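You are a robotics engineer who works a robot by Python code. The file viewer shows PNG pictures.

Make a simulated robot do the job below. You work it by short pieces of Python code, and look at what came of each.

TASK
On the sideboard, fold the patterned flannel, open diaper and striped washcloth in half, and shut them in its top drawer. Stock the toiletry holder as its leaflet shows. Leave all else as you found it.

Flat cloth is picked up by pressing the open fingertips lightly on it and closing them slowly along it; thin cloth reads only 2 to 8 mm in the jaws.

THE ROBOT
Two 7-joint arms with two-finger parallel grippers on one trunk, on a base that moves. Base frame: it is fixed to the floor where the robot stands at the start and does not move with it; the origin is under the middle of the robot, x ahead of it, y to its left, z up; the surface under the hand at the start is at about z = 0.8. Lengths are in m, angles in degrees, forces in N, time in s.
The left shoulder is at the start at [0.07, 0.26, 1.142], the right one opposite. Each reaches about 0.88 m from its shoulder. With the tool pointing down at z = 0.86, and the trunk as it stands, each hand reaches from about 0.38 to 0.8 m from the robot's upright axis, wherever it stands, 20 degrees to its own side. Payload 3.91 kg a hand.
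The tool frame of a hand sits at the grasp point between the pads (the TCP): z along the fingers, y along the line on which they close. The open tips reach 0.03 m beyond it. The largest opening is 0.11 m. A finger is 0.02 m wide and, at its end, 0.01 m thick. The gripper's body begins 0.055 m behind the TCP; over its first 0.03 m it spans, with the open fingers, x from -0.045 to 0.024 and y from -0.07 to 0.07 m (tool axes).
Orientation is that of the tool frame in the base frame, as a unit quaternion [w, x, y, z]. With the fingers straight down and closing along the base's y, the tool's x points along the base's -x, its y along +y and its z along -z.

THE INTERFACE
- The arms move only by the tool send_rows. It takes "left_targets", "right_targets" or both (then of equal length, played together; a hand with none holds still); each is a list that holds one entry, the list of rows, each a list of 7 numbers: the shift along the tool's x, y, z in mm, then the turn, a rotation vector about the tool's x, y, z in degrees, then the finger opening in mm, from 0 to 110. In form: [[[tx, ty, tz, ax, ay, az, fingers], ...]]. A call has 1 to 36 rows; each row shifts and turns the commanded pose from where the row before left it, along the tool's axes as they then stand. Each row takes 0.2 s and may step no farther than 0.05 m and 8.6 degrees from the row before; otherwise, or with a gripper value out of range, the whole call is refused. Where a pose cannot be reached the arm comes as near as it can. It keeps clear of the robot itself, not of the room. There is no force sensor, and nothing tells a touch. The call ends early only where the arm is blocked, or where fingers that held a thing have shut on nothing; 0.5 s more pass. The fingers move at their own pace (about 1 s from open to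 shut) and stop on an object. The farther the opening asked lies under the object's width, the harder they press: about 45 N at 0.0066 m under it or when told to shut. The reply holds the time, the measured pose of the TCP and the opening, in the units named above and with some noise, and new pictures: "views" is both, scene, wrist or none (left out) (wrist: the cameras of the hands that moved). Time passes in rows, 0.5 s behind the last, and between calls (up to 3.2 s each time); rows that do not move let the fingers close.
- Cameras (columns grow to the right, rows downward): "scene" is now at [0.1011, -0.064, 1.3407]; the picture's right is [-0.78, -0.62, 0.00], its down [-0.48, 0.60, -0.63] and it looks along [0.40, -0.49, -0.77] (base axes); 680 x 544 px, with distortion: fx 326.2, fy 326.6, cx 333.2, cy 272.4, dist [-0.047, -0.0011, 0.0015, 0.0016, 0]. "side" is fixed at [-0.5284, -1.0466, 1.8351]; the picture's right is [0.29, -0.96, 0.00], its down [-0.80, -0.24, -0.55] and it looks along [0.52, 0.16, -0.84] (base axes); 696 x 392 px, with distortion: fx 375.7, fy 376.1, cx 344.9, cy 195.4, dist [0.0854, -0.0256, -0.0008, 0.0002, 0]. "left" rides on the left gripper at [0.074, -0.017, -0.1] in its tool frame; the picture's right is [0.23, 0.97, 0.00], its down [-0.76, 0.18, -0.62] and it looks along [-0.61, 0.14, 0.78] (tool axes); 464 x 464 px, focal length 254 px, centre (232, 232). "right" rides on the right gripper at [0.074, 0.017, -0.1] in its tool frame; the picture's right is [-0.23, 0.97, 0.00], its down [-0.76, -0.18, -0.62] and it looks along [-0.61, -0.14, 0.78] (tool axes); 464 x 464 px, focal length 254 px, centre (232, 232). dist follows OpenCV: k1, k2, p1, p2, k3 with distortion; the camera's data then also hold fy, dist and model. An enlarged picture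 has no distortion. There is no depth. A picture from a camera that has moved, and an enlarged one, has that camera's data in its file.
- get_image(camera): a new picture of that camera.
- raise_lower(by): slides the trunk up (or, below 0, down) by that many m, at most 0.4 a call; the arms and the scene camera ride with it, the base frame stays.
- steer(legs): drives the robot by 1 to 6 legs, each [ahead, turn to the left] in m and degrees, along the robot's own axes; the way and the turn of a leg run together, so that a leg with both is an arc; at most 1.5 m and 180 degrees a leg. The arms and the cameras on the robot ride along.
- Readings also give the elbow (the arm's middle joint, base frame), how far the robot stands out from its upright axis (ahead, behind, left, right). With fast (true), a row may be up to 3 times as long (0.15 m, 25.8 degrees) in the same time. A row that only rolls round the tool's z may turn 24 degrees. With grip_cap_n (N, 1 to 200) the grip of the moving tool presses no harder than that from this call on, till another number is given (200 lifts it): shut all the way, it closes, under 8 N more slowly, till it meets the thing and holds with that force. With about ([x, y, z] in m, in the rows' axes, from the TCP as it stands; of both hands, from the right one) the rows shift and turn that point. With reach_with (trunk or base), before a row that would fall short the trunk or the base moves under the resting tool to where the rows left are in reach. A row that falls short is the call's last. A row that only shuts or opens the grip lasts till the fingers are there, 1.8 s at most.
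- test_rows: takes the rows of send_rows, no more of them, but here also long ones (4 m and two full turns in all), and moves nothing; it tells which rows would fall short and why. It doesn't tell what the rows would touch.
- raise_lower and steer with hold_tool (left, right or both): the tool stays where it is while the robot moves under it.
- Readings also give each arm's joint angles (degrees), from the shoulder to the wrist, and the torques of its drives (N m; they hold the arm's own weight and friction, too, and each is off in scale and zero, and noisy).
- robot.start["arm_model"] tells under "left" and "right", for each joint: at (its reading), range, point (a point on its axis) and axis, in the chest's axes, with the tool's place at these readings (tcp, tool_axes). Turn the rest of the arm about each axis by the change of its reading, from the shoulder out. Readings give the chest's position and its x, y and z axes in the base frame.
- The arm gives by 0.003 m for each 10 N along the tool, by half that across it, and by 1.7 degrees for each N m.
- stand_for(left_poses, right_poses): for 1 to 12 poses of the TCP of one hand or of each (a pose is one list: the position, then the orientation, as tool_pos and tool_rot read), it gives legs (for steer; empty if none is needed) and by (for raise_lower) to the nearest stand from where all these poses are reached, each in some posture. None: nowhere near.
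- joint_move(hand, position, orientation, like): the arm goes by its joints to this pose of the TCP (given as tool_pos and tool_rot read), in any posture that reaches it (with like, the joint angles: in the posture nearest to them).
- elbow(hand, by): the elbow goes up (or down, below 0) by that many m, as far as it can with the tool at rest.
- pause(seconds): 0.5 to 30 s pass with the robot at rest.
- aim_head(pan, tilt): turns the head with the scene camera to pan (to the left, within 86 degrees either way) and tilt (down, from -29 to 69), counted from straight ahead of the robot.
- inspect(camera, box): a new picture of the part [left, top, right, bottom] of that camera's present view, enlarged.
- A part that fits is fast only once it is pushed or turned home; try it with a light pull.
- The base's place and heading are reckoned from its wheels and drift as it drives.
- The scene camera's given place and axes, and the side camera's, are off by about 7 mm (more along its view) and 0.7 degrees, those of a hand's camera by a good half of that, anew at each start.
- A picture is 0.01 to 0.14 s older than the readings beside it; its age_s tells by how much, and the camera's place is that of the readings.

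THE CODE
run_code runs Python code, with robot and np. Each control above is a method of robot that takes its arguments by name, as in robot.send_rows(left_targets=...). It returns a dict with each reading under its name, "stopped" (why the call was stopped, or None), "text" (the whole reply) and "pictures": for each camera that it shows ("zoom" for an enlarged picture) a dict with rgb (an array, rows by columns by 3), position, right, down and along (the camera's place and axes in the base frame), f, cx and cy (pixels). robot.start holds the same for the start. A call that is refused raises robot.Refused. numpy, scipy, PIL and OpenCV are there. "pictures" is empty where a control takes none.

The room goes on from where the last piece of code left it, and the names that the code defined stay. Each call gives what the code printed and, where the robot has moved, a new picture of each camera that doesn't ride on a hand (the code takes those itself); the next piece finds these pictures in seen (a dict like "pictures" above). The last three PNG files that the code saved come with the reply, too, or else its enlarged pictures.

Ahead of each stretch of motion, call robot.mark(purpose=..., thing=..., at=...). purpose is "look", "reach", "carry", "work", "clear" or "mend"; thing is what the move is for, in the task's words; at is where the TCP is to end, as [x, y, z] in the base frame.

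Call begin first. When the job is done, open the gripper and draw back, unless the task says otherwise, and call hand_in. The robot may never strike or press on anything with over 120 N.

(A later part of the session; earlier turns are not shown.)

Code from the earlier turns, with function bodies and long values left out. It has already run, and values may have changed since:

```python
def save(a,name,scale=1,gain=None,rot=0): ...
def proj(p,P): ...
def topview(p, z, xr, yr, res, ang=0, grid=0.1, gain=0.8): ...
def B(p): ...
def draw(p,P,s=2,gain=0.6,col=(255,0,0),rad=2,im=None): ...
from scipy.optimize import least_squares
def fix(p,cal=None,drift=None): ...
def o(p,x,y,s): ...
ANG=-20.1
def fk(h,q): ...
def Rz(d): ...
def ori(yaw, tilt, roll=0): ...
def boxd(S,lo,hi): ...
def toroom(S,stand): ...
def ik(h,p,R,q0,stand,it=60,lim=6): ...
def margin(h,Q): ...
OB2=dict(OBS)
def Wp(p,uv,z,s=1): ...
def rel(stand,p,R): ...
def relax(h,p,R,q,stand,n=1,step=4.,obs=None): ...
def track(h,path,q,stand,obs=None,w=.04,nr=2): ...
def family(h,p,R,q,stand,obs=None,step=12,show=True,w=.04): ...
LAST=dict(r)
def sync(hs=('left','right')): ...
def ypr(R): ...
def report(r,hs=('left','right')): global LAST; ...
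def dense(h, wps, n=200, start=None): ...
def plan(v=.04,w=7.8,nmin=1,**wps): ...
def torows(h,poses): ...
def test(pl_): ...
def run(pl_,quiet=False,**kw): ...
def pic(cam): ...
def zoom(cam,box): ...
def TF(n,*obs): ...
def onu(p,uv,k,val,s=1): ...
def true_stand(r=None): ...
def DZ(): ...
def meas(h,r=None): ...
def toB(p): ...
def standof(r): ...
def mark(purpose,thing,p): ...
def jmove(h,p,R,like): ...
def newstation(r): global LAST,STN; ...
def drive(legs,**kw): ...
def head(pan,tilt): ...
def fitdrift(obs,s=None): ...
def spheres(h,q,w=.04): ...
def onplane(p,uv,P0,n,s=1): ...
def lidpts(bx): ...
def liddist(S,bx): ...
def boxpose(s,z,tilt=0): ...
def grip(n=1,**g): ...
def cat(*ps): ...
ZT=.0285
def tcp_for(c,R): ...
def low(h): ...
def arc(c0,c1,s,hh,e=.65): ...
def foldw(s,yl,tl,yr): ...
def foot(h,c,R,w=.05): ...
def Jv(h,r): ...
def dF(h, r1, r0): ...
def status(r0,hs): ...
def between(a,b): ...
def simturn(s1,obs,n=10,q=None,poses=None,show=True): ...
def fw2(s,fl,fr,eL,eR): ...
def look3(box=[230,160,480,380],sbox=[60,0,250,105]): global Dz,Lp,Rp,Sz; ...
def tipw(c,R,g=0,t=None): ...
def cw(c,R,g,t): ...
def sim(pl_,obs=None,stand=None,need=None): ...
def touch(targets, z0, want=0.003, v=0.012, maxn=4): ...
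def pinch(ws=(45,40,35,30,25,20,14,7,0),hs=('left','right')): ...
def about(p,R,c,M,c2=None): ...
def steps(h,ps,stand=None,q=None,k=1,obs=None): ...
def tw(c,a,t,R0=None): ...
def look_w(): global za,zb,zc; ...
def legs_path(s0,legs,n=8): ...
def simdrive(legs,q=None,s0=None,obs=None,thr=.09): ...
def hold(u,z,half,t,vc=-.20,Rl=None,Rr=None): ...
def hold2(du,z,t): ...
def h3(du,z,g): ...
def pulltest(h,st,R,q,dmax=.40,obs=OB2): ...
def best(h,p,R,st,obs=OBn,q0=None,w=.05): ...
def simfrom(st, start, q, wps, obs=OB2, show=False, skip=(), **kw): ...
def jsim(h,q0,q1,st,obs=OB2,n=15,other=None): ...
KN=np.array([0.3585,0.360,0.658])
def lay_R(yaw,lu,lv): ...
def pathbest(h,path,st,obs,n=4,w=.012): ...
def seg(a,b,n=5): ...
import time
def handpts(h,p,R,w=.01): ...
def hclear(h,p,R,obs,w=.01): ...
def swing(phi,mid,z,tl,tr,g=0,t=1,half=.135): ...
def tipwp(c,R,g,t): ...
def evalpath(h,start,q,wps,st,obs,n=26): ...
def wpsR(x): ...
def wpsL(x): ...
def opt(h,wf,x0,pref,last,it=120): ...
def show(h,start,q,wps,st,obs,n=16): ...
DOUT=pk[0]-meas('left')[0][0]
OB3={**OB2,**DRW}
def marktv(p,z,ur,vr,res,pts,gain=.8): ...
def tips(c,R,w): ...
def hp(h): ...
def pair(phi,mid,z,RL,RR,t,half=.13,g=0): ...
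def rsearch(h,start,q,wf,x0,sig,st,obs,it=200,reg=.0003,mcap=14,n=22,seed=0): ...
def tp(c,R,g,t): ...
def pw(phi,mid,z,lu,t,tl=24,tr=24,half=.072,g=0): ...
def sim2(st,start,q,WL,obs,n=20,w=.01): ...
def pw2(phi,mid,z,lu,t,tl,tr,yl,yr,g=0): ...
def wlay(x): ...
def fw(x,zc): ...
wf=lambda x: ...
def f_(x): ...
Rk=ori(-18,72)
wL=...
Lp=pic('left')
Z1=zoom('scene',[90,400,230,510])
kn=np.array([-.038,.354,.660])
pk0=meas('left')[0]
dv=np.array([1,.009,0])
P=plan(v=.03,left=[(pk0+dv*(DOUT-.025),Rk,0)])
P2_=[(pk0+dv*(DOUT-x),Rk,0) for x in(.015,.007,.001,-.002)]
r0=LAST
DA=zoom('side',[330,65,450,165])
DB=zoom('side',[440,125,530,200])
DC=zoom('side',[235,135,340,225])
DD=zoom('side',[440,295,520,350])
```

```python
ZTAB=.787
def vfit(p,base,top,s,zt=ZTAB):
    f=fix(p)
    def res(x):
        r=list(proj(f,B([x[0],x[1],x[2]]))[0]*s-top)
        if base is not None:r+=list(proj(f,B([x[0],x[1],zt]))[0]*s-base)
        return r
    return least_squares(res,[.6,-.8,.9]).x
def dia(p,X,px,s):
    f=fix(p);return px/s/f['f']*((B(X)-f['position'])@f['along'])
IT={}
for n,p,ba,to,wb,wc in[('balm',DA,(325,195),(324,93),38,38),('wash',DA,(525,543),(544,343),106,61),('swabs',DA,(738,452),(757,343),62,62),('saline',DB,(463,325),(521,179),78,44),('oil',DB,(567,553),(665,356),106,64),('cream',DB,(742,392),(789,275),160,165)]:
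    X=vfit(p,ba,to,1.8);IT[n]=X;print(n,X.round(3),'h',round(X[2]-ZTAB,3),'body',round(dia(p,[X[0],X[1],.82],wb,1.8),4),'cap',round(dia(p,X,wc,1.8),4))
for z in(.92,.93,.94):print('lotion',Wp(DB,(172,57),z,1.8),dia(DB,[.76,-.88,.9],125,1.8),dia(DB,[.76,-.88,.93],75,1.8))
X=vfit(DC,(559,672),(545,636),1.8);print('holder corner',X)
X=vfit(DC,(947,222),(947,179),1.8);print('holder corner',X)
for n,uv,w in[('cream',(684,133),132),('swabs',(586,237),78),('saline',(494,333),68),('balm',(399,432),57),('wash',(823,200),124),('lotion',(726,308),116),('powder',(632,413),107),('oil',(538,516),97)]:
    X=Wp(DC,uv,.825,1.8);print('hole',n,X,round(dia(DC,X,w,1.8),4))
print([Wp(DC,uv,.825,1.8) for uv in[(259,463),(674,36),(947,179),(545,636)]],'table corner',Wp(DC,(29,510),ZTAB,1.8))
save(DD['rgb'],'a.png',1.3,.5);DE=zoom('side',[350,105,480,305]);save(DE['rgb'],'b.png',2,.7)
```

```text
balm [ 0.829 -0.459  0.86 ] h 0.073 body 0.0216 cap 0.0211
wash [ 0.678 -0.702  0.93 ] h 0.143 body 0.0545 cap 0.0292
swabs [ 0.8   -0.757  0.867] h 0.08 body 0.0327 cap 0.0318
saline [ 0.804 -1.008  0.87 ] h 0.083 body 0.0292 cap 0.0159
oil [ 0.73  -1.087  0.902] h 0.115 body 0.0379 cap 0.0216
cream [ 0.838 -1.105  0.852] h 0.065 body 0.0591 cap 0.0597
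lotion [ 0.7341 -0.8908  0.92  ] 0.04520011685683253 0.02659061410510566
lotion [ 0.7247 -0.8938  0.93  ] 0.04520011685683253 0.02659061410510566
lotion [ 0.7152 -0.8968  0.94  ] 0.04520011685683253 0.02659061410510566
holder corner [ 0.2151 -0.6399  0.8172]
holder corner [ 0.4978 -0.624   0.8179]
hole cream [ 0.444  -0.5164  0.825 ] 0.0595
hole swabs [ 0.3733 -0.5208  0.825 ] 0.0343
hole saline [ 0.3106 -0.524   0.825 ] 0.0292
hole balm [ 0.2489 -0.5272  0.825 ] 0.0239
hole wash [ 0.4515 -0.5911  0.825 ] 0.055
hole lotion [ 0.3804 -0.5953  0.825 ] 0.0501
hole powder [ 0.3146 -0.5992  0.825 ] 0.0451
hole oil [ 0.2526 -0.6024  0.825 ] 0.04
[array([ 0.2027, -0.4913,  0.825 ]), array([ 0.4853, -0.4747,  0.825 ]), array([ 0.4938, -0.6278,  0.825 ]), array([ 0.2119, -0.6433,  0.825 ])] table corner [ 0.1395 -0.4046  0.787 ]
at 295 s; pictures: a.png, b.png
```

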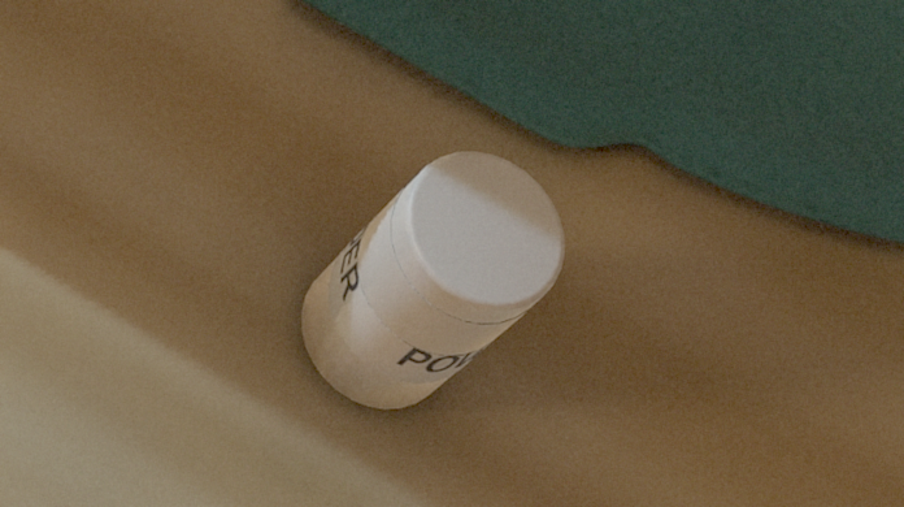

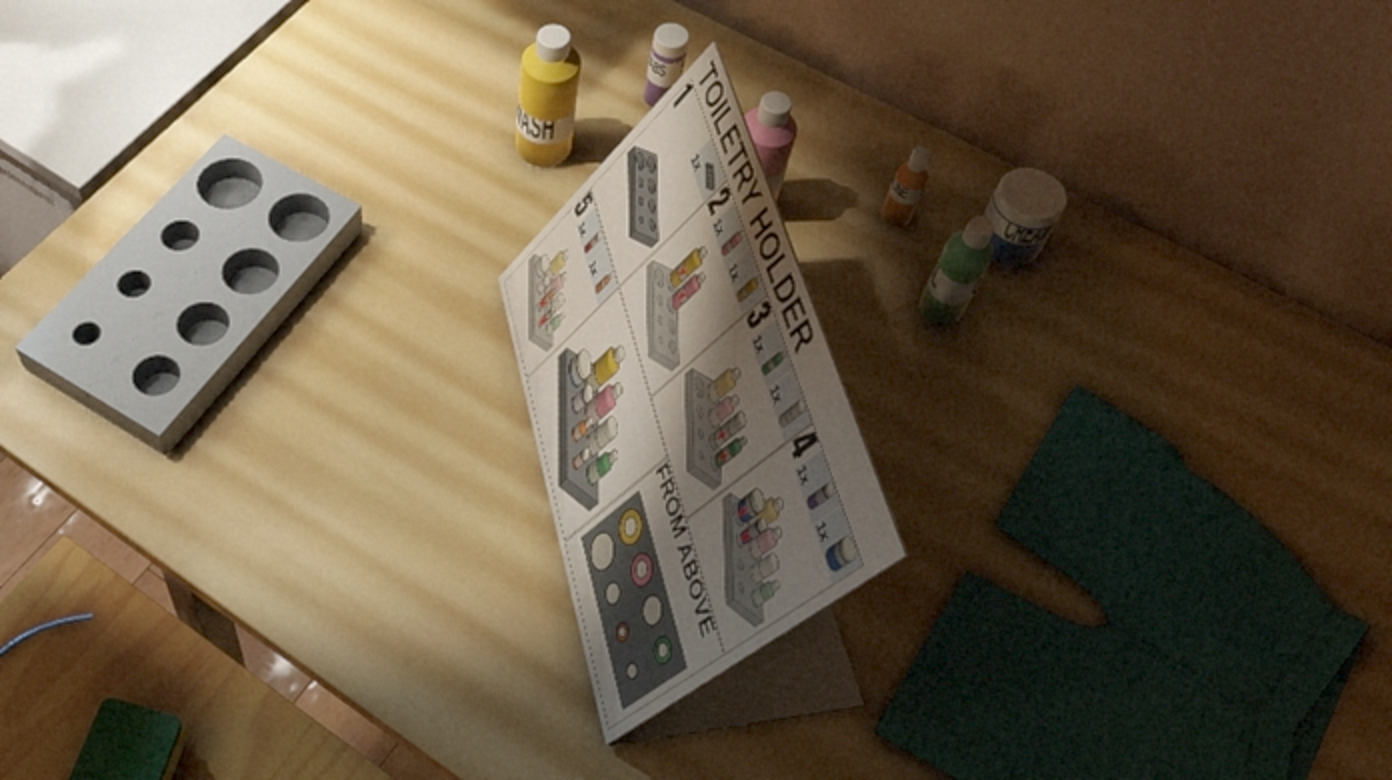

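```python
BLf=Wp(DE,(500,277),ZTAB+.002,2);BRf=Wp(DE,(612,742),ZTAB+.002,2);e1=(BRf-BLf)/np.linalg.norm(BRf-BLf);nh=np.array([-e1[1],e1[0],0])
def res(x):
    up=nh*x[0]+[0,0,x[1]];f=fix(DE)
    return np.concatenate([proj(f,B(BLf+up))[0]*2-[715,42],proj(f,B(BRf+up))[0]*2-[906,553]])
sol=least_squares(res,[.15,.27]);up=nh*sol.x[0]+[0,0,sol.x[1]];print(BLf,BRf,BLf+up,BRf+up,sol.fun.round(1),'support',Wp(DE,(862,706),ZTAB,2))
X=vfit(DD,(380,335),(486,228),1.3);IT['powder']=X;print('powder',X,dia(DD,X,158,1.3))
IT['lotion']=np.array([.734,-.891,.92])
print({k:v for k,v in LAST.items() if 'out' in k or 'stand' in k});print([k for k in LAST if k not in('text','pictures')])
Dfull=pic('side');save(topview(fix(Dfull),.785,(-.6,1.1),(-2.1,-.1),.002,ANG,.1,.5),'a.png')
```

```text
[ 0.5265 -0.7572  0.789 ] [ 0.2294 -1.0653  0.789 ] [ 0.6353 -0.8621  1.0519] [ 0.3382 -1.1703  1.0519] [-2.3 -0.1  1.9  0.7] support [ 0.3641 -1.1995  0.787 ]
powder [ 0.2752 -1.2845  0.894 ] 0.04239903577674439
{"left joints allow a turn about the tool's z of": [80.0, -360.0], 'stands out': [0.64, 0.28, 0.5, 0.44]}
['stopped', 't', 'left_tool_pos', 'left_tool_rot', 'left_grip_width', 'left_joint angles', 'left_joint torques', 'left_elbow', 'right_tool_pos', 'right_tool_rot', 'right_grip_width', 'right_joint angles', 'right_joint torques', 'right_elbow', "left joints allow a turn about the tool's z of", 'trunk travel left (down, up)', 'robot x, y, heading', 'stands out', 'chest position', 'chest axes', 'head pan, tilt']
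at 295 s; pictures: a.png
```

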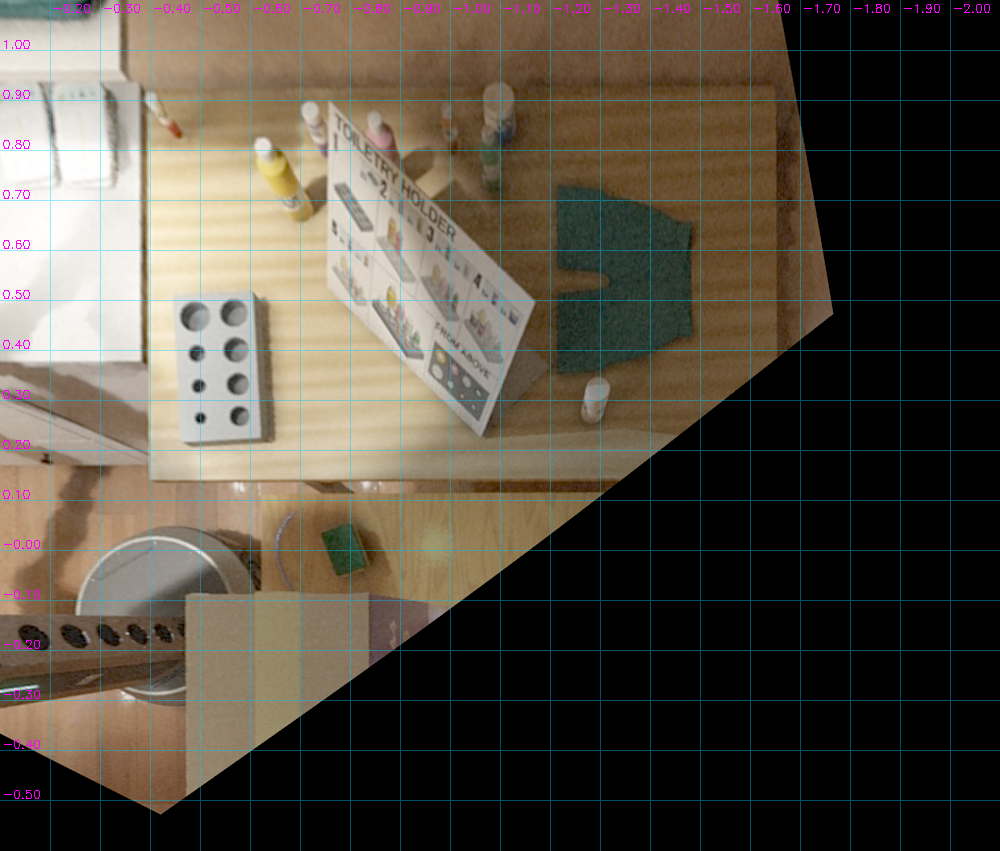

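```python
RAD=dict(balm=.011,wash=.027,swabs=.0165,saline=.0143,oil=.0195,cream=.0295,powder=.022,lotion=.0245)
CAPR=dict(balm=.011,wash=.0146,swabs=.0165,saline=.008,oil=.011,cream=.0295,powder=.022,lotion=.0133)
HOLE=dict(cream=(.448,-.513),swabs=(.377,-.517),saline=(.314,-.520),balm=(.252,-.524),wash=(.455,-.588),lotion=(.384,-.592),powder=(.318,-.596),oil=(.256,-.599))
ORDER=['lotion','wash','oil','powder','swabs','cream','balm','saline']
TB={'side':([.372,-.39,0],[.93,1.12,.8]),'shelf':([.608,-.605,1.093],[.94,.83,1.12]),'towel':([.66,-.58,1.1],[.9,-.3,1.18]),'planter':([.62,-.36,1.1],[.94,.02,1.25]),'wall':([.932,-3,0],[1.2,3,3]),'tab':([.138,-1.66,.74],[.93,-.402,.788]),'desk':([-.8,-1.8,.7],[.115,-.565,.785]),'carton':([-.35,-1.05,.78],[-.1,-.745,1.23]),'jar':([-.41,-.73,.78],[-.31,-.63,.92]),'holder':([.205,-.64,.78],[.5,-.47,.82]),'stacks':([.71,-.385,.8],[.92,-.13,.84])}
TBn=list(TB);TBlo=np.array([TB[k][0] for k in TBn]);TBhi=np.array([TB[k][1] for k in TBn])
LW=np.linalg.norm(BRf-BLf);TRI=np.array([[0,0],[sol.x[0],sol.x[1]],[.195,0]])
def leafd(S):
    D=S[:,:3]-BLf;a=D@e1;P=np.stack([D@nh,D[:,2]],1);dm=np.full(len(S),9.);ins=np.ones(len(S),bool)
    for i in range(3):
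        A,B_=TRI[i],TRI[(i+1)%3];e=B_-A;t=np.clip((P-A)@e/(e@e),0,1);dm=np.minimum(dm,np.linalg.norm(P-A-t[:,None]*e,axis=1));ins&=(e[0]*(P[:,1]-A[1])-e[1]*(P[:,0]-A[0]))<=0
    da=np.maximum(-a,a-LW);d=np.where(ins,np.where(da>0,da,np.maximum(da,-dm)),np.hypot(dm,np.maximum(da,0)))
    return d-S[:,3]
def cyld(S,c,r,top):
    dr=np.hypot(S[:,0]-c[0],S[:,1]-c[1])-r;dz=S[:,2]-top
    return np.where((dr<0)&(dz<0),np.maximum(dr,dz),np.hypot(np.maximum(dr,0),np.maximum(dz,0)))-S[:,3]
def world(done,skip=None):
    out=[]
    for n in ORDER:
        if n==skip:continue
        c=HOLE[n] if n in done else IT[n][:2];top=IT[n][2]+(.006 if n in done else 0)
        if CAPR[n]<RAD[n]-.002:out+=[(n,c,RAD[n],top-.026),(n,c,CAPR[n],top)]
        else:out.append((n,c,RAD[n],top))
    return out
def clear2(h,q,st,w,cyl,extra=None):
    p,R,P_,A_=fk(h,q);Sa=spheres(h,q,w)[:13];Sh=handpts(h,p,R,w);S=np.vstack([Sa,Sh]);
    d={'chest':boxd(S[3:],[-.04,-.165,-.27],[.175,.165,.1]).min(),'head':boxd(S[3:],[-.05,-.1,.1],[.14,.1,.28]).min(),'column':boxd(S[2:],[-.18,-.11,-1.3],[-.06,.11,.1]).min()}
    S=toroom(S,st)
    if extra is not None:S=np.vstack([S,extra])
    E=np.maximum(TBlo[:,None]-S[None,:,:3],S[None,:,:3]-TBhi[:,None]);D=np.linalg.norm(np.maximum(E,0),axis=2)+np.minimum(E.max(2),0)-S[None,:,3]
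    d.update(zip(TBn,D.min(1)));d['leaflet']=leafd(S).min()
    for n,c,r,top in cyl:d[n]=min(d.get(n,9),cyld(S,c,r,top).min())
    n=min(d,key=d.get);return round(float(d[n]),3),n,S
GD=dict(balm=.014,wash=.012,swabs=.014,saline=.011,oil=.011,cream=.014,powder=.016,lotion=.012)   # grip point below the top
def gpose(n,c,yaw,tilt,roll=0,top=None,off=.012):
    R=ori(yaw,tilt,roll);return np.array([c[0],c[1],(IT[n][2] if top is None else top)-GD[n]])-R[:,2]*off,R
SEEDS=[np.array(x,float) for x in([70,20,-90,60,-30,0,-90],[40,40,-30,60,-20,-20,-90],[70,70,-90,60,0,0,-90],[70,70,60,60,0,0,0],[20,20,0,70,0,30,0],[90,40,-120,70,-30,0,90])]
def allq(h,p,R,st,step=20):
    out=[]
    for q0 in SEEDS:
        q,e=ik(h,p,R,q0.copy(),st,40,lim=1)
        if e<1e-3 and all(abs(q-x).max()>step for x in out):out+=family(h,p,R,q,st,show=False,step=step)
    return out
def bestpose(h,n,c,st,done,yaws,tilts,place=False):
    cyl=world(done,n);res=[];sh=Rz(st[2])@[.07,.26 if h=='left' else -.26,0]+[st[0],st[1],st[3]]
    for yaw in yaws:
        for tilt in tilts:
            p,R=gpose(n,c,yaw,tilt);dj=np.linalg.norm(p-R[:,2]*.267-sh)
            if dj>.607 or dj<.26:continue
            for q in allq(h,p,R,st):
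                d,nm,S=clear2(h,q,st,2*CAPR[n]+.014,cyl);m=margin(h,q[None]);res.append((round(min(d*1000,m*3,40)),yaw,tilt,d,nm,round(m),q.round(),S[4,:3].round(2)))
    res.sort(key=lambda x:(-x[0],x[2]));return res
t0=time.time()
for h,st in[('left',[.09,-.35,-110,1.14]),('right',[.09,-.35,25,1.14])]:
    print(h,st)
    for k,n in enumerate(ORDER):
        if n in('cream','saline','oil'):
            r=bestpose(h,n,IT[n],st,ORDER[:k],(-50,-62,-74,-86),(40,50,60,70));print('  ',n,r[:2])
print(time.time()-t0)
```

```text
left [0.09, -0.35, -110, 1.14]
   oil [(34, -86, 40, 0.034, 'leaflet', 14, array([118.,  54., 133.,  58.,  43.,   6., -11.]), array([ 0.54, -0.79,  1.22])), (34, -86, 40, 0.034, 'leaflet', 22, array([111.,  50., 125.,  55.,  52.,  -2.,  -0.]), array([ 0.53, -0.81,  1.2 ]))]
   cream [(-2, -62, 50, -0.002, 'saline', 16, array([  30.,   59.,   33.,   31.,  -29.,  -35., -156.]), array([ 0.58, -0.73,  1.  ])), (-2, -62, 50, -0.002, 'saline', 27, array([  30.,   62.,   21.,   29.,  -32.,  -29., -143.]), array([ 0.59, -0.72,  1.01]))]
   saline [(40, -74, 40, 0.042, 'shelf', 37, array([-29., 109., -42.,  68.,  10.,   9., -40.]), array([ 0.63, -0.7 ,  1.22])), (40, -74, 40, 0.05, 'leaflet', 26, array([-40., 113., -44.,  67.,  21.,   7., -30.]), array([ 0.61, -0.72,  1.22]))]
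right [0.09, -0.35, 25, 1.14]
   oil [(34, -86, 40, 0.034, 'leaflet', 15, array([-51., 104.,  15.,  50., -63., -10.,  -3.]), array([ 0.51, -0.85,  1.18])), (34, -86, 40, 0.034, 'leaflet', 17, array([-49., 108.,   1.,  53., -57.,  -2.,   4.]), array([ 0.52, -0.83,  1.2 ]))]
   cream [(-15, -50, 60, -0.015, 'leaflet', 45, array([ 59.,  40.,  96.,  47.,  18., -23., 108.]), array([ 0.58, -0.7 ,  1.  ])), (-16, -50, 60, -0.016, 'leaflet', 41, array([ 66.,  42., 106.,  48.,  16., -20.,  94.]), array([ 0.59, -0.71,  1.03]))]
   saline [(40, -74, 40, 0.041, 'wash', 15, array([ 49.,  40.,  38.,  48.,  69., -53., 150.]), array([ 0.58, -0.69,  0.98])), (40, -74, 40, 0.049, 'wash', 15, array([ 55.,  38.,  48.,  48.,  69., -41., 140.]), array([ 0.59, -0.68,  0.99]))]
4.17034125328064
at 295 s; pictures: none, as the robot has not moved
```

```python
t0=time.time();k=ORDER.index('cream');GD['cream']=.011
for st in[[.09,-.35,-118,1.14],[.09,-.35,-118,1.10],[.10,-.365,-118,1.10],[.10,-.365,-118,1.14],[.10,-.365,-118,1.2]]:
    r=bestpose('left','cream',IT['cream'],st,ORDER[:k],(-46,-52,-58,-64,-70),(36,41,46,51,56));print(st,r[:2])
    r=bestpose('left','cream',IT['cream'],st,ORDER[:k]+['saline'],(-58,-64,-70,-78),(46,54,62));print('    no saline',r[:1])
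print(time.time()-t0)
```

```text
[0.09, -0.35, -118, 1.14] [(1, -58, 51, 0.001, 'leaflet', 34, array([   1.,   66.,   42.,   36.,  -33.,  -27., -131.]), array([ 0.59, -0.72,  1.01])), (1, -58, 51, 0.001, 'saline', 34, array([  -4.,   70.,   31.,   36.,  -33.,  -20., -117.]), array([ 0.6 , -0.72,  1.03]))]
    no saline [(28, -70, 62, 0.028, 'leaflet', 33, array([  -8.,   65.,   45.,   35.,  -31.,   -5., -136.]), array([ 0.6, -0.7,  1. ]))]
[0.09, -0.35, -118, 1.1] [(3, -58, 46, 0.003, 'leaflet', 29, array([   6.,   75.,   31.,   31.,  -43.,  -26., -121.]), array([ 0.6 , -0.74,  1.02])), (3, -58, 46, 0.003, 'leaflet', 29, array([   5.,   78.,   19.,   31.,  -43.,  -18., -109.]), array([ 0.6 , -0.74,  1.03]))]
    no saline [(36, -70, 62, 0.036, 'leaflet', 38, array([ -12.,   66.,   52.,   41.,  -35.,  -11., -134.]), array([ 0.61, -0.69,  0.97]))]
[0.1, -0.365, -118, 1.1] [(7, -58, 46, 0.007, 'saline', 6, array([ 162.,  104., -141.,   43.,  -44.,  -22., -103.]), array([ 0.63, -0.72,  1.02])), (7, -58, 46, 0.007, 'saline', 3, array([ 151.,  100., -144.,   45.,  -41.,  -14.,  -92.]), array([ 0.63, -0.72,  1.05]))]
    no saline [(36, -70, 62, 0.036, 'tab', 17, array([ 153.,  115., -127.,   52.,  -31.,  -10., -121.]), array([ 0.63, -0.67,  0.97]))]
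[0.1, -0.365, -118, 1.14] [(7, -52, 41, 0.007, 'leaflet', 4, array([105.,  67., 143.,  43.,  20.,   9.,  16.]), array([ 0.55, -0.83,  1.15])), (7, -58, 46, 0.007, 'saline', 38, array([  -0.,   65.,   49.,   40.,  -39.,  -36., -132.]), array([ 0.6 , -0.73,  1.  ]))]
    no saline [(36, -70, 62, 0.036, 'tab', 38, array([ -16.,   61.,   52.,   46.,  -31.,  -10., -134.]), array([ 0.61, -0.69,  0.98]))]
[0.1, -0.365, -118, 1.2] [(4, -58, 46, 0.004, 'leaflet', 29, array([   1.,   72.,    8.,   31.,  -31.,  -10., -104.]), array([ 0.6 , -0.75,  1.09])), (3, -58, 46, 0.003, 'leaflet', 28, array([   2.,   68.,   21.,   30.,  -33.,  -16., -117.]), array([ 0.6 , -0.75,  1.07]))]
    no saline [(23, -70, 62, 0.023, 'leaflet', 31, array([  -7.,   60.,   41.,   33.,  -26.,   -1., -138.]), array([ 0.6 , -0.71,  1.03]))]
6.454599142074585
at 295 s; pictures: none, as the robot has not moved
```

```python
print(LAST['trunk travel left (down, up)'])
t0=time.time()
def summ(r):
    out={}
    for x in r:
        if x[2] not in out:out[x[2]]=x
    return [(t,out[t][0],out[t][1],out[t][4]) for t in sorted(out)]
for st in[[.09,-.35,-110,1.14],[.09,-.35,-110,1.3],[.09,-.35,-110,1.42],[.09,-.35,-60,1.14],[.09,-.35,-60,1.3]]:
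    print(st)
    for k,n in enumerate(ORDER):
        r=bestpose('left',n,HOLE[n],st,ORDER[:k],(-60,-80,-100,-120,-150,180),(0,20,40,60));print('  ',n,summ(r))
print(time.time()-t0)
```

```text
[-0.651, 0.289]
[0.09, -0.35, -110, 1.14]
   lotion [(60, -42, 180, 'shelf')]
   wash [(40, -36, 180, 'shelf'), (60, -60, -150, 'shelf')]
   oil []
   powder []
   swabs [(60, -89, 180, 'planter')]
   cream [(40, -34, -150, 'shelf'), (60, 4, -120, 'holder')]
   balm []
   saline []
[0.09, -0.35, -110, 1.3]
   lotion [(40, -6, -150, 'shelf'), (60, -4, -100, 'column')]
   wash [(20, 2, 180, 'shelf'), (40, -8, -120, 'shelf'), (60, 6, -100, 'lotion')]
   oil [(60, 1, -150, 'lotion')]
   powder [(40, -3, 180, 'shelf'), (60, -30, 180, 'shelf')]
   swabs [(40, -50, -150, 'shelf'), (60, -3, -80, 'shelf')]
   cream [(20, 2, -100, 'holder'), (40, 2, -100, 'holder'), (60, 3, -60, 'swabs')]
   balm [(40, -10, 180, 'powder')]
   saline [(60, -65, -150, 'towel')]
[0.09, -0.35, -110, 1.42]
   lotion [(20, 37, -150, 'shelf'), (40, 15, -80, 'planter'), (60, 29, -80, 'planter')]
   wash [(0, 36, 180, 'lotion'), (20, 13, -80, 'lotion'), (40, 17, -60, 'lotion'), (60, 19, -60, 'lotion')]
   oil [(0, 29, -80, 'chest'), (20, 40, 180, 'lotion'), (40, 20, 180, 'lotion'), (60, 15, -100, 'column')]
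   powder [(0, 21, 180, 'lotion'), (20, 2, -120, 'oil'), (40, 1, -80, 'lotion'), (60, 0, -80, 'column')]
   swabs [(0, 17, -80, 'holder'), (20, 15, -60, 'holder'), (40, 14, -80, 'holder'), (60, 16, -80, 'holder')]
   cream [(0, 5, -60, 'holder'), (20, 2, -60, 'holder'), (40, 2, -60, 'swabs'), (60, 4, -80, 'holder')]
   balm [(0, 10, -60, 'holder'), (20, 8, -60, 'holder'), (40, 7, -100, 'column'), (60, 9, -120, 'holder')]
   saline [(0, 19, -80, 'swabs'), (20, 19, -80, 'swabs'), (40, 12, -100, 'planter'), (60, 18, -100, 'swabs')]
[0.09, -0.35, -60, 1.14]
   lotion [(0, 20, -120, 'holder'), (20, 29, 180, 'planter'), (40, 3, -150, 'shelf'), (60, -20, -150, 'shelf')]
   wash [(0, 26, -150, 'lotion'), (20, 3, -150, 'lotion'), (40, -51, -150, 'shelf'), (60, -42, -150, 'shelf')]
   oil [(0, 32, -60, 'chest'), (20, 26, 180, 'lotion'), (40, 19, 180, 'lotion'), (60, -22, 180, 'lotion')]
   powder [(0, 21, 180, 'lotion'), (20, 0, -150, 'lotion'), (40, -3, 180, 'lotion'), (60, -9, -150, 'wash')]
   swabs [(40, -26, 180, 'wash'), (60, 7, -150, 'wash')]
   cream [(20, -59, 180, 'planter'), (40, -30, -150, 'shelf'), (60, 0, 180, 'wash')]
   balm [(60, -18, 180, 'powder')]
   saline [(40, -52, 180, 'towel'), (60, -16, 180, 'lotion')]
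[0.09, -0.35, -60, 1.3]
   lotion [(0, 40, -60, 'holder'), (20, 40, -150, 'towel'), (40, 17, -120, 'shelf'), (60, 40, -120, 'shelf')]
   wash [(0, 40, 180, 'lotion'), (20, 18, 180, 'shelf'), (40, -40, -120, 'shelf'), (60, 12, -100, 'lotion')]
   oil [(0, 40, -60, 'lotion'), (20, 40, 180, 'lotion'), (40, 13, -150, 'lotion'), (60, 1, -150, 'lotion')]
   powder [(0, 21, 180, 'lotion'), (20, 2, -120, 'oil'), (40, 0, -120, 'oil'), (60, -5, -120, 'lotion')]
   swabs [(0, 17, -80, 'holder'), (20, -10, 180, 'wash'), (40, 14, -120, 'holder'), (60, 16, -100, 'holder')]
   cream [(0, 5, -60, 'holder'), (20, 2, -100, 'holder'), (40, 2, -80, 'holder'), (60, 4, -80, 'holder')]
   balm [(0, -9, -60, 'chest'), (20, -6, 180, 'powder'), (40, 0, -150, 'chest'), (60, 8, -120, 'shelf')]
   saline [(0, 18, -60, 'swabs'), (20, -8, 180, 'lotion'), (40, 10, -150, 'swabs'), (60, 14, -120, 'cream')]
21.093724489212036
at 295 s; pictures: none, as the robot has not moved
```

```python
_hp=[[x,y,z,0] for x in(-.025,0,.025) for y in np.linspace(-.07,.07,9) for z in(-.055,-.08,-.105)]+[[-.046,y,z,0] for y in(-.03,-.015,0,.015,.03) for z in(-.055,-.07,-.085,-.105)]
_hp=np.array(_hp+[[0,0,-.125,.04],[0,0,-.15,.048],[0,0,-.19,.063]],float)
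def handpts2(h,p,R,w):
    sy=-.017 if h=='left' else .017
    F=[[x,s*(w/2+t),z,0] for x in(-.01,0,.01) for s in(-1,1) for z,t in((.0285,.01),(.015,.01),(0,.014),(-.025,.016),(-.05,.02))]
    P=np.vstack([_hp,F,[[.085,sy,-.108,.024],[.05,sy*.6,-.125,.012]]]);P[:,:3]=P[:,:3]@R.T+p;return P
def dists(S,cyl):
    E=np.maximum(TBlo[:,None]-S[None,:,:3],S[None,:,:3]-TBhi[:,None]);D=np.linalg.norm(np.maximum(E,0),axis=2)+np.minimum(E.max(2),0)-S[None,:,3]
    d=dict(zip(TBn,D.min(1)));d['leaflet']=leafd(S).min()
    for n,c,r,top in cyl:d[n]=min(d.get(n,9),cyld(S,c,r,top).min())
    return d
def mn(d):n=min(d,key=d.get);return round(float(d[n]),3),n
def armclear(h,q,st,cyl):
    S=spheres(h,q,.04);d={'chest':boxd(S[3:],[-.04,-.165,-.27],[.175,.165,.1]).min(),'head':boxd(S[3:],[-.05,-.1,.1],[.14,.1,.28]).min(),'column':boxd(S[2:],[-.18,-.11,-1.3],[-.06,.11,.1]).min()}
    S=toroom(S,st);d.update(dists(S[:12],cyl));return mn(d),S
def hclear2(h,p,R,w,cyl):return mn(dists(handpts2(h,p,R,w),cyl))
GD=dict(balm=.008,wash=.005,swabs=.010,saline=.004,oil=.004,cream=.008,powder=.008,lotion=.005);OFF=.017
def gpose(n,c,yaw,tilt,top=None):
    R=ori(yaw,tilt);return np.array([c[0],c[1],(IT[n][2] if top is None else top)-GD[n]])-R[:,2]*OFF,R
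def bestpose(h,n,c,st,done,yaws,tilts,place=False,gone=()):
    cyl=[x for x in world(done,n) if x[0] not in gone];res=[];sh=Rz(st[2])@[.07,.26 if h=='left' else -.26,0]+[st[0],st[1],st[3]]
    for yaw in yaws:
        for tilt in tilts:
            p,R=gpose(n,c,yaw,tilt,IT[n][2]+(.005 if place else 0));dj=np.linalg.norm(p-R[:,2]*.267-sh)
            if dj>.605 or dj<.27:continue
            hc=hclear2(h,p,R,2*CAPR[n]+.012,cyl)
            if hc[0]<.003:continue
            for q in allq(h,p,R,st):
                (d,nm),S=armclear(h,q,st,cyl);m=margin(h,q[None]);res.append((round(min(d*1000,m*3,hc[0]*3000,45)),yaw,tilt,d,nm,round(m),hc,q.round(),S[4,:3].round(2)))
    res.sort(key=lambda x:(-x[0],x[2]));return res
def summ(r):
    out={}
    for x in r:
        if x[2] not in out:out[x[2]]=x
    return ' | '.join('t%d y%d s%d %s'%(t,out[t][1],out[t][0],out[t][4] if out[t][3]*1000<out[t][0]+1 else (out[t][6][1] if out[t][6][0]*3000<out[t][0]+1 else '')) for t in sorted(out))
ORDER=['lotion','wash','powder','oil','cream','swabs','balm','saline']
t0=time.time()
for st in[[.09,-.35,-70,1.40],[.09,-.35,-90,1.40],[.09,-.35,-115,1.42]]:
    print(st)
    for k,n in enumerate(ORDER):
        r=bestpose('left',n,HOLE[n],st,ORDER[:k],(-45,-65,-85,-105,-125,-150,180),(25,40,55,70),True);print('  ',n,summ(r))
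print(time.time()-t0)
```

```text
[0.09, -0.35, -70, 1.4]
   lotion t25 y180 s40 shelf | t40 y-105 s44  | t55 y-105 s29  | t70 y-105 s15 shelf
   wash t25 y-45 s39  | t40 y-85 s39  | t55 y-85 s29  | t70 y-105 s31 
   powder t25 y180 s32 towel | t40 y-85 s10 chest | t55 y-85 s5  | t70 y-85 s12 lotion
   oil t25 y180 s45  | t40 y-150 s27  | t55 y-150 s26  | t70 y-125 s6 
   cream t25 y-65 s42 holder | t40 y-105 s39  | t55 y-85 s33  | t70 y-65 s45 holder
   swabs t25 y-125 s36 cream | t40 y-125 s27  | t55 y-85 s14  | t70 y-85 s27 cream
   balm t25 y-150 s25 chest | t40 y-85 s18 chest | t55 y-125 s14  | t70 y-125 s31 
   saline t25 y-125 s27 chest | t40 y-150 s25  | t55 y-125 s0 shelf | t70 y-85 s22 
[0.09, -0.35, -90, 1.4]
   lotion t25 y180 s28 shelf | t40 y-105 s30  | t55 y-125 s19 shelf | t70 y-85 s13 
   wash t25 y180 s-1 shelf | t40 y-105 s11 shelf | t55 y-85 s29  | t70 y-85 s31 
   powder t25 y180 s24 towel | t40 y-85 s12 lotion | t70 y-85 s12 lotion
   oil t25 y180 s45  | t40 y-150 s37  | t55 y180 s8 towel | t70 y-105 s-6 shelf
   cream t25 y-65 s42 holder | t40 y-65 s35  | t55 y-65 s41  | t70 y-65 s45 holder
   swabs t25 y-125 s36 cream | t40 y-85 s10  | t55 y-85 s22  | t70 y-85 s27 cream
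   balm t25 y-65 s19 chest | t40 y-105 s3  | t55 y-150 s12  | t70 y-105 s19 
   saline t25 y-150 s40  | t40 y-150 s-46 towel | t55 y-85 s3  | t70 y-85 s19 column
[0.09, -0.35, -115, 1.42]
   lotion t25 y-125 s35  | t40 y-125 s26 towel | t55 y-65 s10 column | t70 y-85 s29 planter
   wash t25 y-105 s34 shelf | t40 y-105 s28  | t55 y-45 s19 chest | t70 y-65 s19 
   powder t25 y-150 s33 lotion | t40 y-150 s12 lotion | t55 y-85 s12 lotion | t70 y-85 s1 column
   oil t25 y180 s35  | t40 y180 s29  | t55 y180 s18 lotion | t70 y-105 s18 powder
   cream t25 y-45 s42 holder | t40 y-45 s21  | t55 y-65 s20  | t70 y-85 s34 
   swabs t25 y-45 s30 cream | t40 y-65 s11 column | t55 y-85 s27 cream | t70 y-85 s13 column
   balm t25 y-105 s20  | t40 y-105 s10  | t55 y-105 s3 column | t70 y-125 s23 planter
   saline t25 y-45 s15  | t40 y-85 s5 column | t55 y-105 s14  | t70 y-105 s35 column
19.518023014068604
at 295 s; pictures: none, as the robot has not moved
```

```python
t0=time.time()
for st in[[.09,-.35,-70,1.40],[.09,-.35,-90,1.40],[.09,-.35,-115,1.42],[.09,-.35,-115,1.25],[.09,-.35,-115,1.12]]:
    print(st)
    for k,n in enumerate(ORDER):
        ys=(-40,-52,-64,-76,-88) if n not in('balm',) else(-20,0,20,45,70)
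        r=bestpose('left',n,IT[n],st,ORDER[:k],ys,(10,25,40,48,55,62,70),gone=('saline',) if n=='cream' else ());print('  ',n,summ(r))
print(time.time()-t0)
```

```text
[0.09, -0.35, -70, 1.4]
   lotion t25 y-64 s12 towel | t40 y-88 s45  | t48 y-88 s45 shelf | t55 y-76 s38 wash | t62 y-76 s16 wash
   wash t10 y-40 s8 shelf | t55 y-40 s12 shelf | t62 y-40 s22 shelf | t70 y-52 s43 shelf
   powder 
   oil 
   cream 
   swabs t25 y-40 s26 shelf | t40 y-40 s8 shelf | t48 y-52 s22 shelf | t55 y-52 s37 shelf | t62 y-52 s44 chest | t70 y-52 s45 
   balm t40 y-20 s16 shelf | t48 y20 s37 shelf | t55 y-20 s45  | t62 y-20 s45  | t70 y20 s45 
   saline 
[0.09, -0.35, -90, 1.4]
   lotion t10 y-64 s41 leaflet | t25 y-88 s45  | t40 y-88 s45  | t48 y-88 s45  | t55 y-88 s45 wash | t62 y-88 s23 wash | t70 y-88 s0 wash
   wash t10 y-40 s8 shelf | t55 y-40 s12 shelf | t62 y-40 s32  | t70 y-40 s43 
   powder 
   oil 
   cream 
   swabs t10 y-40 s45  | t25 y-40 s41 shelf | t40 y-40 s27 shelf | t48 y-52 s32 shelf | t55 y-52 s45  | t62 y-40 s45  | t70 y-40 s45 
   balm t40 y-20 s16 shelf | t48 y20 s37 shelf | t55 y0 s45  | t62 y-20 s45  | t70 y0 s42 stacks
   saline 
[0.09, -0.35, -115, 1.42]
   lotion t10 y-88 s45  | t25 y-88 s45  | t40 y-88 s45  | t48 y-88 s45  | t55 y-88 s31  | t62 y-64 s12 leaflet | t70 y-88 s-3 shelf
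   wash t10 y-40 s8 shelf | t55 y-40 s12 shelf | t62 y-40 s34 shelf | t70 y-40 s45 
   powder 
   oil t48 y-52 s-14 leaflet
   cream 
   swabs t10 y-40 s45  | t25 y-40 s41 shelf | t40 y-40 s34 shelf | t48 y-40 s34 shelf | t55 y-52 s42 shelf | t62 y-40 s45  | t70 y-40 s45 
   balm t40 y20 s14 shelf | t48 y20 s31 shelf | t55 y20 s45  | t62 y0 s45  | t70 y20 s45 
   saline 
[0.09, -0.35, -115, 1.25]
   lotion t10 y-88 s45  | t25 y-88 s45  | t40 y-88 s45  | t48 y-76 s38 shelf | t55 y-76 s17 shelf | t62 y-76 s16 wash | t70 y-88 s0 wash
   wash t10 y-40 s8 shelf | t62 y-52 s16 shelf | t70 y-52 s43 shelf
   powder t48 y-76 s17 leaflet | t55 y-64 s43 leaflet | t62 y-64 s40 leaflet | t70 y-64 s35 leaflet
   oil t25 y-40 s45  | t40 y-76 s45 leaflet | t48 y-88 s36 leaflet | t55 y-88 s27 shelf | t62 y-88 s22 leaflet | t70 y-88 s14 leaflet
   cream 
   swabs t10 y-40 s45 towel | t25 y-40 s41 shelf | t40 y-40 s36 shelf | t48 y-40 s45 shelf | t55 y-40 s45 shelf | t62 y-40 s45  | t70 y-40 s45 
   balm t40 y20 s16 shelf | t48 y20 s37 shelf | t55 y0 s45  | t62 y0 s45  | t70 y70 s45 
   saline t25 y-40 s45  | t40 y-76 s45  | t48 y-76 s45  | t55 y-76 s45 towel | t62 y-76 s43 shelf | t70 y-76 s39 wash
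[0.09, -0.35, -115, 1.12]
   lotion t10 y-88 s45  | t25 y-88 s45  | t40 y-88 s41 shelf | t48 y-76 s27 shelf | t55 y-76 s6  | t62 y-64 s12 shelf | t70 y-88 s0 wash
   wash t10 y-40 s8 shelf | t62 y-64 s-30 shelf | t70 y-64 s12 shelf
   powder t40 y-76 s19 leaflet | t48 y-64 s44 leaflet | t55 y-52 s45  | t62 y-52 s45  | t70 y-52 s45 
   oil t25 y-40 s45  | t40 y-88 s41 leaflet | t48 y-88 s30 leaflet | t55 y-88 s32 leaflet | t62 y-88 s22 leaflet | t70 y-88 s14 leaflet
   cream t48 y-64 s20 leaflet | t55 y-64 s26 leaflet | t62 y-64 s29 leaflet | t70 y-76 s45 swabs
   swabs t10 y-40 s44 shelf | t25 y-40 s25 shelf | t40 y-40 s-4 shelf | t48 y-52 s-10 shelf | t55 y-40 s18 shelf | t62 y-76 s37 shelf | t70 y-40 s35 leaflet
   balm t40 y70 s-29 shelf | t48 y20 s17  | t55 y70 s33 shelf | t62 y45 s45  | t70 y45 s45 
   saline t25 y-64 s45  | t40 y-76 s45  | t48 y-76 s45  | t55 y-76 s45  | t62 y-76 s45  | t70 y-76 s45 
21.38025712966919
at 295 s; pictures: none, as the robot has not moved
```

```python
G=standof(LAST);qL=np.array(LAST['left_joint angles']);qR=np.array(LAST['right_joint angles'])
for q in([-35,8,0,60,0,0,-60],[-35,10,-10,80,0,0,-60],[-40,15,-15,110,0,0,-60],[-45,20,-20,125,0,0,-70]):
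    q=np.array(q,float);p,R,P_,A_=fk('right',q);print(q,'tcp',p.round(2),'z',R[:,2].round(2),'elb',P_[3].round(2),'J5',P_[4].round(2));jsim('right',qR,q,G,OB2)
    print('    ',[np.round(toroom(np.r_[fk('right',qR+(q-qR)*t)[0],0][None],G)[0,:3],2).tolist() for t in(0,.25,.5,.75,1)])
```

```text
[-35.   8.   0.  60.   0.   0. -60.] tcp [ 0.07 -0.35 -0.79] z [ 0.43 -0.07 -0.9 ] elb [-0.12 -0.31 -0.32] J5 [-0.05 -0.33 -0.55]
   jsim (-0.037, 'side') zmin 0.353 between 0.06
     [[0.24, 0.13, 0.86], [0.16, 0.27, 0.88], [0.26, 0.32, 0.82], [0.33, 0.14, 0.56], [0.11, -0.3, 0.35]]
[-35.  10. -10.  80.   0.   0. -60.] tcp [ 0.2  -0.26 -0.7 ] z [ 0.68  0.14 -0.72] elb [-0.12 -0.32 -0.32] J5 [ 0.02 -0.29 -0.51]
   jsim (0.007, 'side') zmin 0.436 between 0.074
     [[0.24, 0.13, 0.86], [0.13, 0.25, 0.87], [0.18, 0.3, 0.85], [0.27, 0.19, 0.66], [0.18, -0.15, 0.44]]
[-40.  15. -15. 110.   0.   0. -60.] tcp [ 0.28 -0.19 -0.52] z [ 0.87  0.32 -0.38] elb [-0.14 -0.35 -0.3 ] J5 [ 0.05 -0.28 -0.42]
   jsim (0.003, 'side') zmin 0.623 between 0.161
     [[0.24, 0.13, 0.86], [0.08, 0.21, 0.88], [0.1, 0.25, 0.91], [0.2, 0.19, 0.81], [0.22, -0.06, 0.62]]
[-45.  20. -20. 125.   0.   0. -70.] tcp [ 0.26 -0.15 -0.42] z [ 0.86  0.46 -0.23] elb [-0.16 -0.38 -0.27] J5 [ 0.03 -0.28 -0.36]
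   jsim (-0.004, 'chest') zmin 0.721 between 0.188
     [[0.24, 0.13, 0.86], [0.06, 0.18, 0.88], [0.06, 0.2, 0.93], [0.14, 0.16, 0.86], [0.18, -0.03, 0.72]]
at 295 s; pictures: none, as the robot has not moved
```

```python
def fullclear(h,q,st,cyl,w=.04):
    (d,nm),S=armclear(h,q,st,cyl);p,R,_,_=fk(h,q);p,R=np.array(rel(st,p,R)[0])+[0,0,st[3]],rel(st,p,R)[1]
    return min((d,nm),hclear2(h,p,R,w,cyl))
cyl0=world([]);TBx=dict(ltab=OB2['ltab'])
NEED=[[.09,-.35,hd,z] for hd,z in[(-56,1.4),(-70,1.4),(-90,1.4),(-105,1.4),(-120,1.4),(-105,1.25),(-105,1.1),(-120,1.1),(-120,1.25)]]+[[G[0],G[1],hd,1.4] for hd in(30,10,-10,-30,-56)]
rg=np.random.default_rng(3);res=[];t0=time.time()
for i in range(1500):
    q=np.array([rg.uniform(-55,30),rg.uniform(5,70),rg.uniform(-120,30),rg.uniform(20,135),rg.uniform(-50,50),rg.uniform(-40,40),-60])
    w=(9,'')
    for st in NEED:
        w=min(w,fullclear('right',q,st,cyl0))
        if w[0]<.06:break
    if w[0]<.06:continue
    st=[G[0],G[1],G[2],1.4];wp=min(fullclear('right',qR+(q-qR)*t,st,cyl0) for t in np.linspace(0,1,11))
    res.append((min(w[0],wp[0],.08)-abs(q-qR).sum()*5e-5,w,wp,q.round(),fk('right',q)[0].round(2),fk('right',q)[2][3].round(2)))
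res.sort(key=lambda x:-x[0]);print(len(res),time.time()-t0)
for r in res[:10]:print(r[1:])
```

```text
51 3.4729654788970947
((0.063, 'carton'), (0.058, 'column'), array([ -12.,   38., -114.,   64.,   15.,   30.,  -60.]), array([-0.21, -0.22, -0.65]), array([-0.01, -0.47, -0.3 ]))
((0.081, 'jar'), (0.058, 'chest'), array([-50.,  52., -45., 100., -28.,   9., -60.]), array([-0.17, -0.23, -0.54]), array([-0.11, -0.54, -0.18]))
((0.06, 'carton'), (0.064, 'tab'), array([-31.,  58., -95.,  82.,  43.,  35., -60.]), array([-0.13, -0.32, -0.55]), array([-0.05, -0.56, -0.19]))
((0.064, 'desk'), (0.057, 'chest'), array([-35.,  53., -75., 102.,  38.,  17., -60.]), array([ 0.02, -0.23, -0.54]), array([-0.07, -0.54, -0.21]))
((0.06, 'carton'), (0.056, 'chest'), array([-54.,  59., -48., 104.,   3., -15., -60.]), array([-0.12, -0.35, -0.59]), array([-0.09, -0.57, -0.14]))
((0.062, 'column'), (0.03, 'column'), array([ -16.,   24., -105.,   44.,   24.,    7.,  -60.]), array([-0.14, -0.21, -0.78]), array([-0.04, -0.38, -0.34]))
((0.062, 'desk'), (0.027, 'chest'), array([-36.,  30., -45., 106.,  -2.,  29., -60.]), array([ 0.14, -0.06, -0.46]), array([-0.11, -0.43, -0.29]))
((0.071, 'carton'), (0.019, 'column'), array([ -29.,   53., -108.,  100.,  -16.,  -22.,  -60.]), array([-0.42, -0.3 , -0.43]), array([-0.06, -0.55, -0.21]))
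((0.067, 'carton'), (0.017, 'column'), array([ -43.,   57., -114.,   93.,   10.,   -8.,  -60.]), array([-0.49, -0.34, -0.35]), array([-0.1 , -0.56, -0.16]))
((0.067, 'column'), (0.021, 'column'), array([-35.,  14., -30.,  40., -26.,  12., -60.]), array([-0.18, -0.17, -0.77]), array([-0.12, -0.33, -0.32]))
at 295 s; pictures: none, as the robot has not moved
```

```python
S=pic('scene');D=pic('side');save(S['rgb'],'a.png',1.5);save(D['rgb'],'b.png',2)
Z=zoom('side',[250,60,450,260]);save(Z['rgb'],'c.png',2)
print(GD,OFF,ZT);print(standof(LAST))
```

```text
{'balm': 0.008, 'wash': 0.005, 'swabs': 0.01, 'saline': 0.004, 'oil': 0.004, 'cream': 0.008, 'powder': 0.008, 'lotion': 0.005} 0.017 0.0285
[-0.12098711029861167, -0.033084827003001804, 30.744435780666894, 1.1414]
at 295 s; pictures: a.png, b.png, c.png
```

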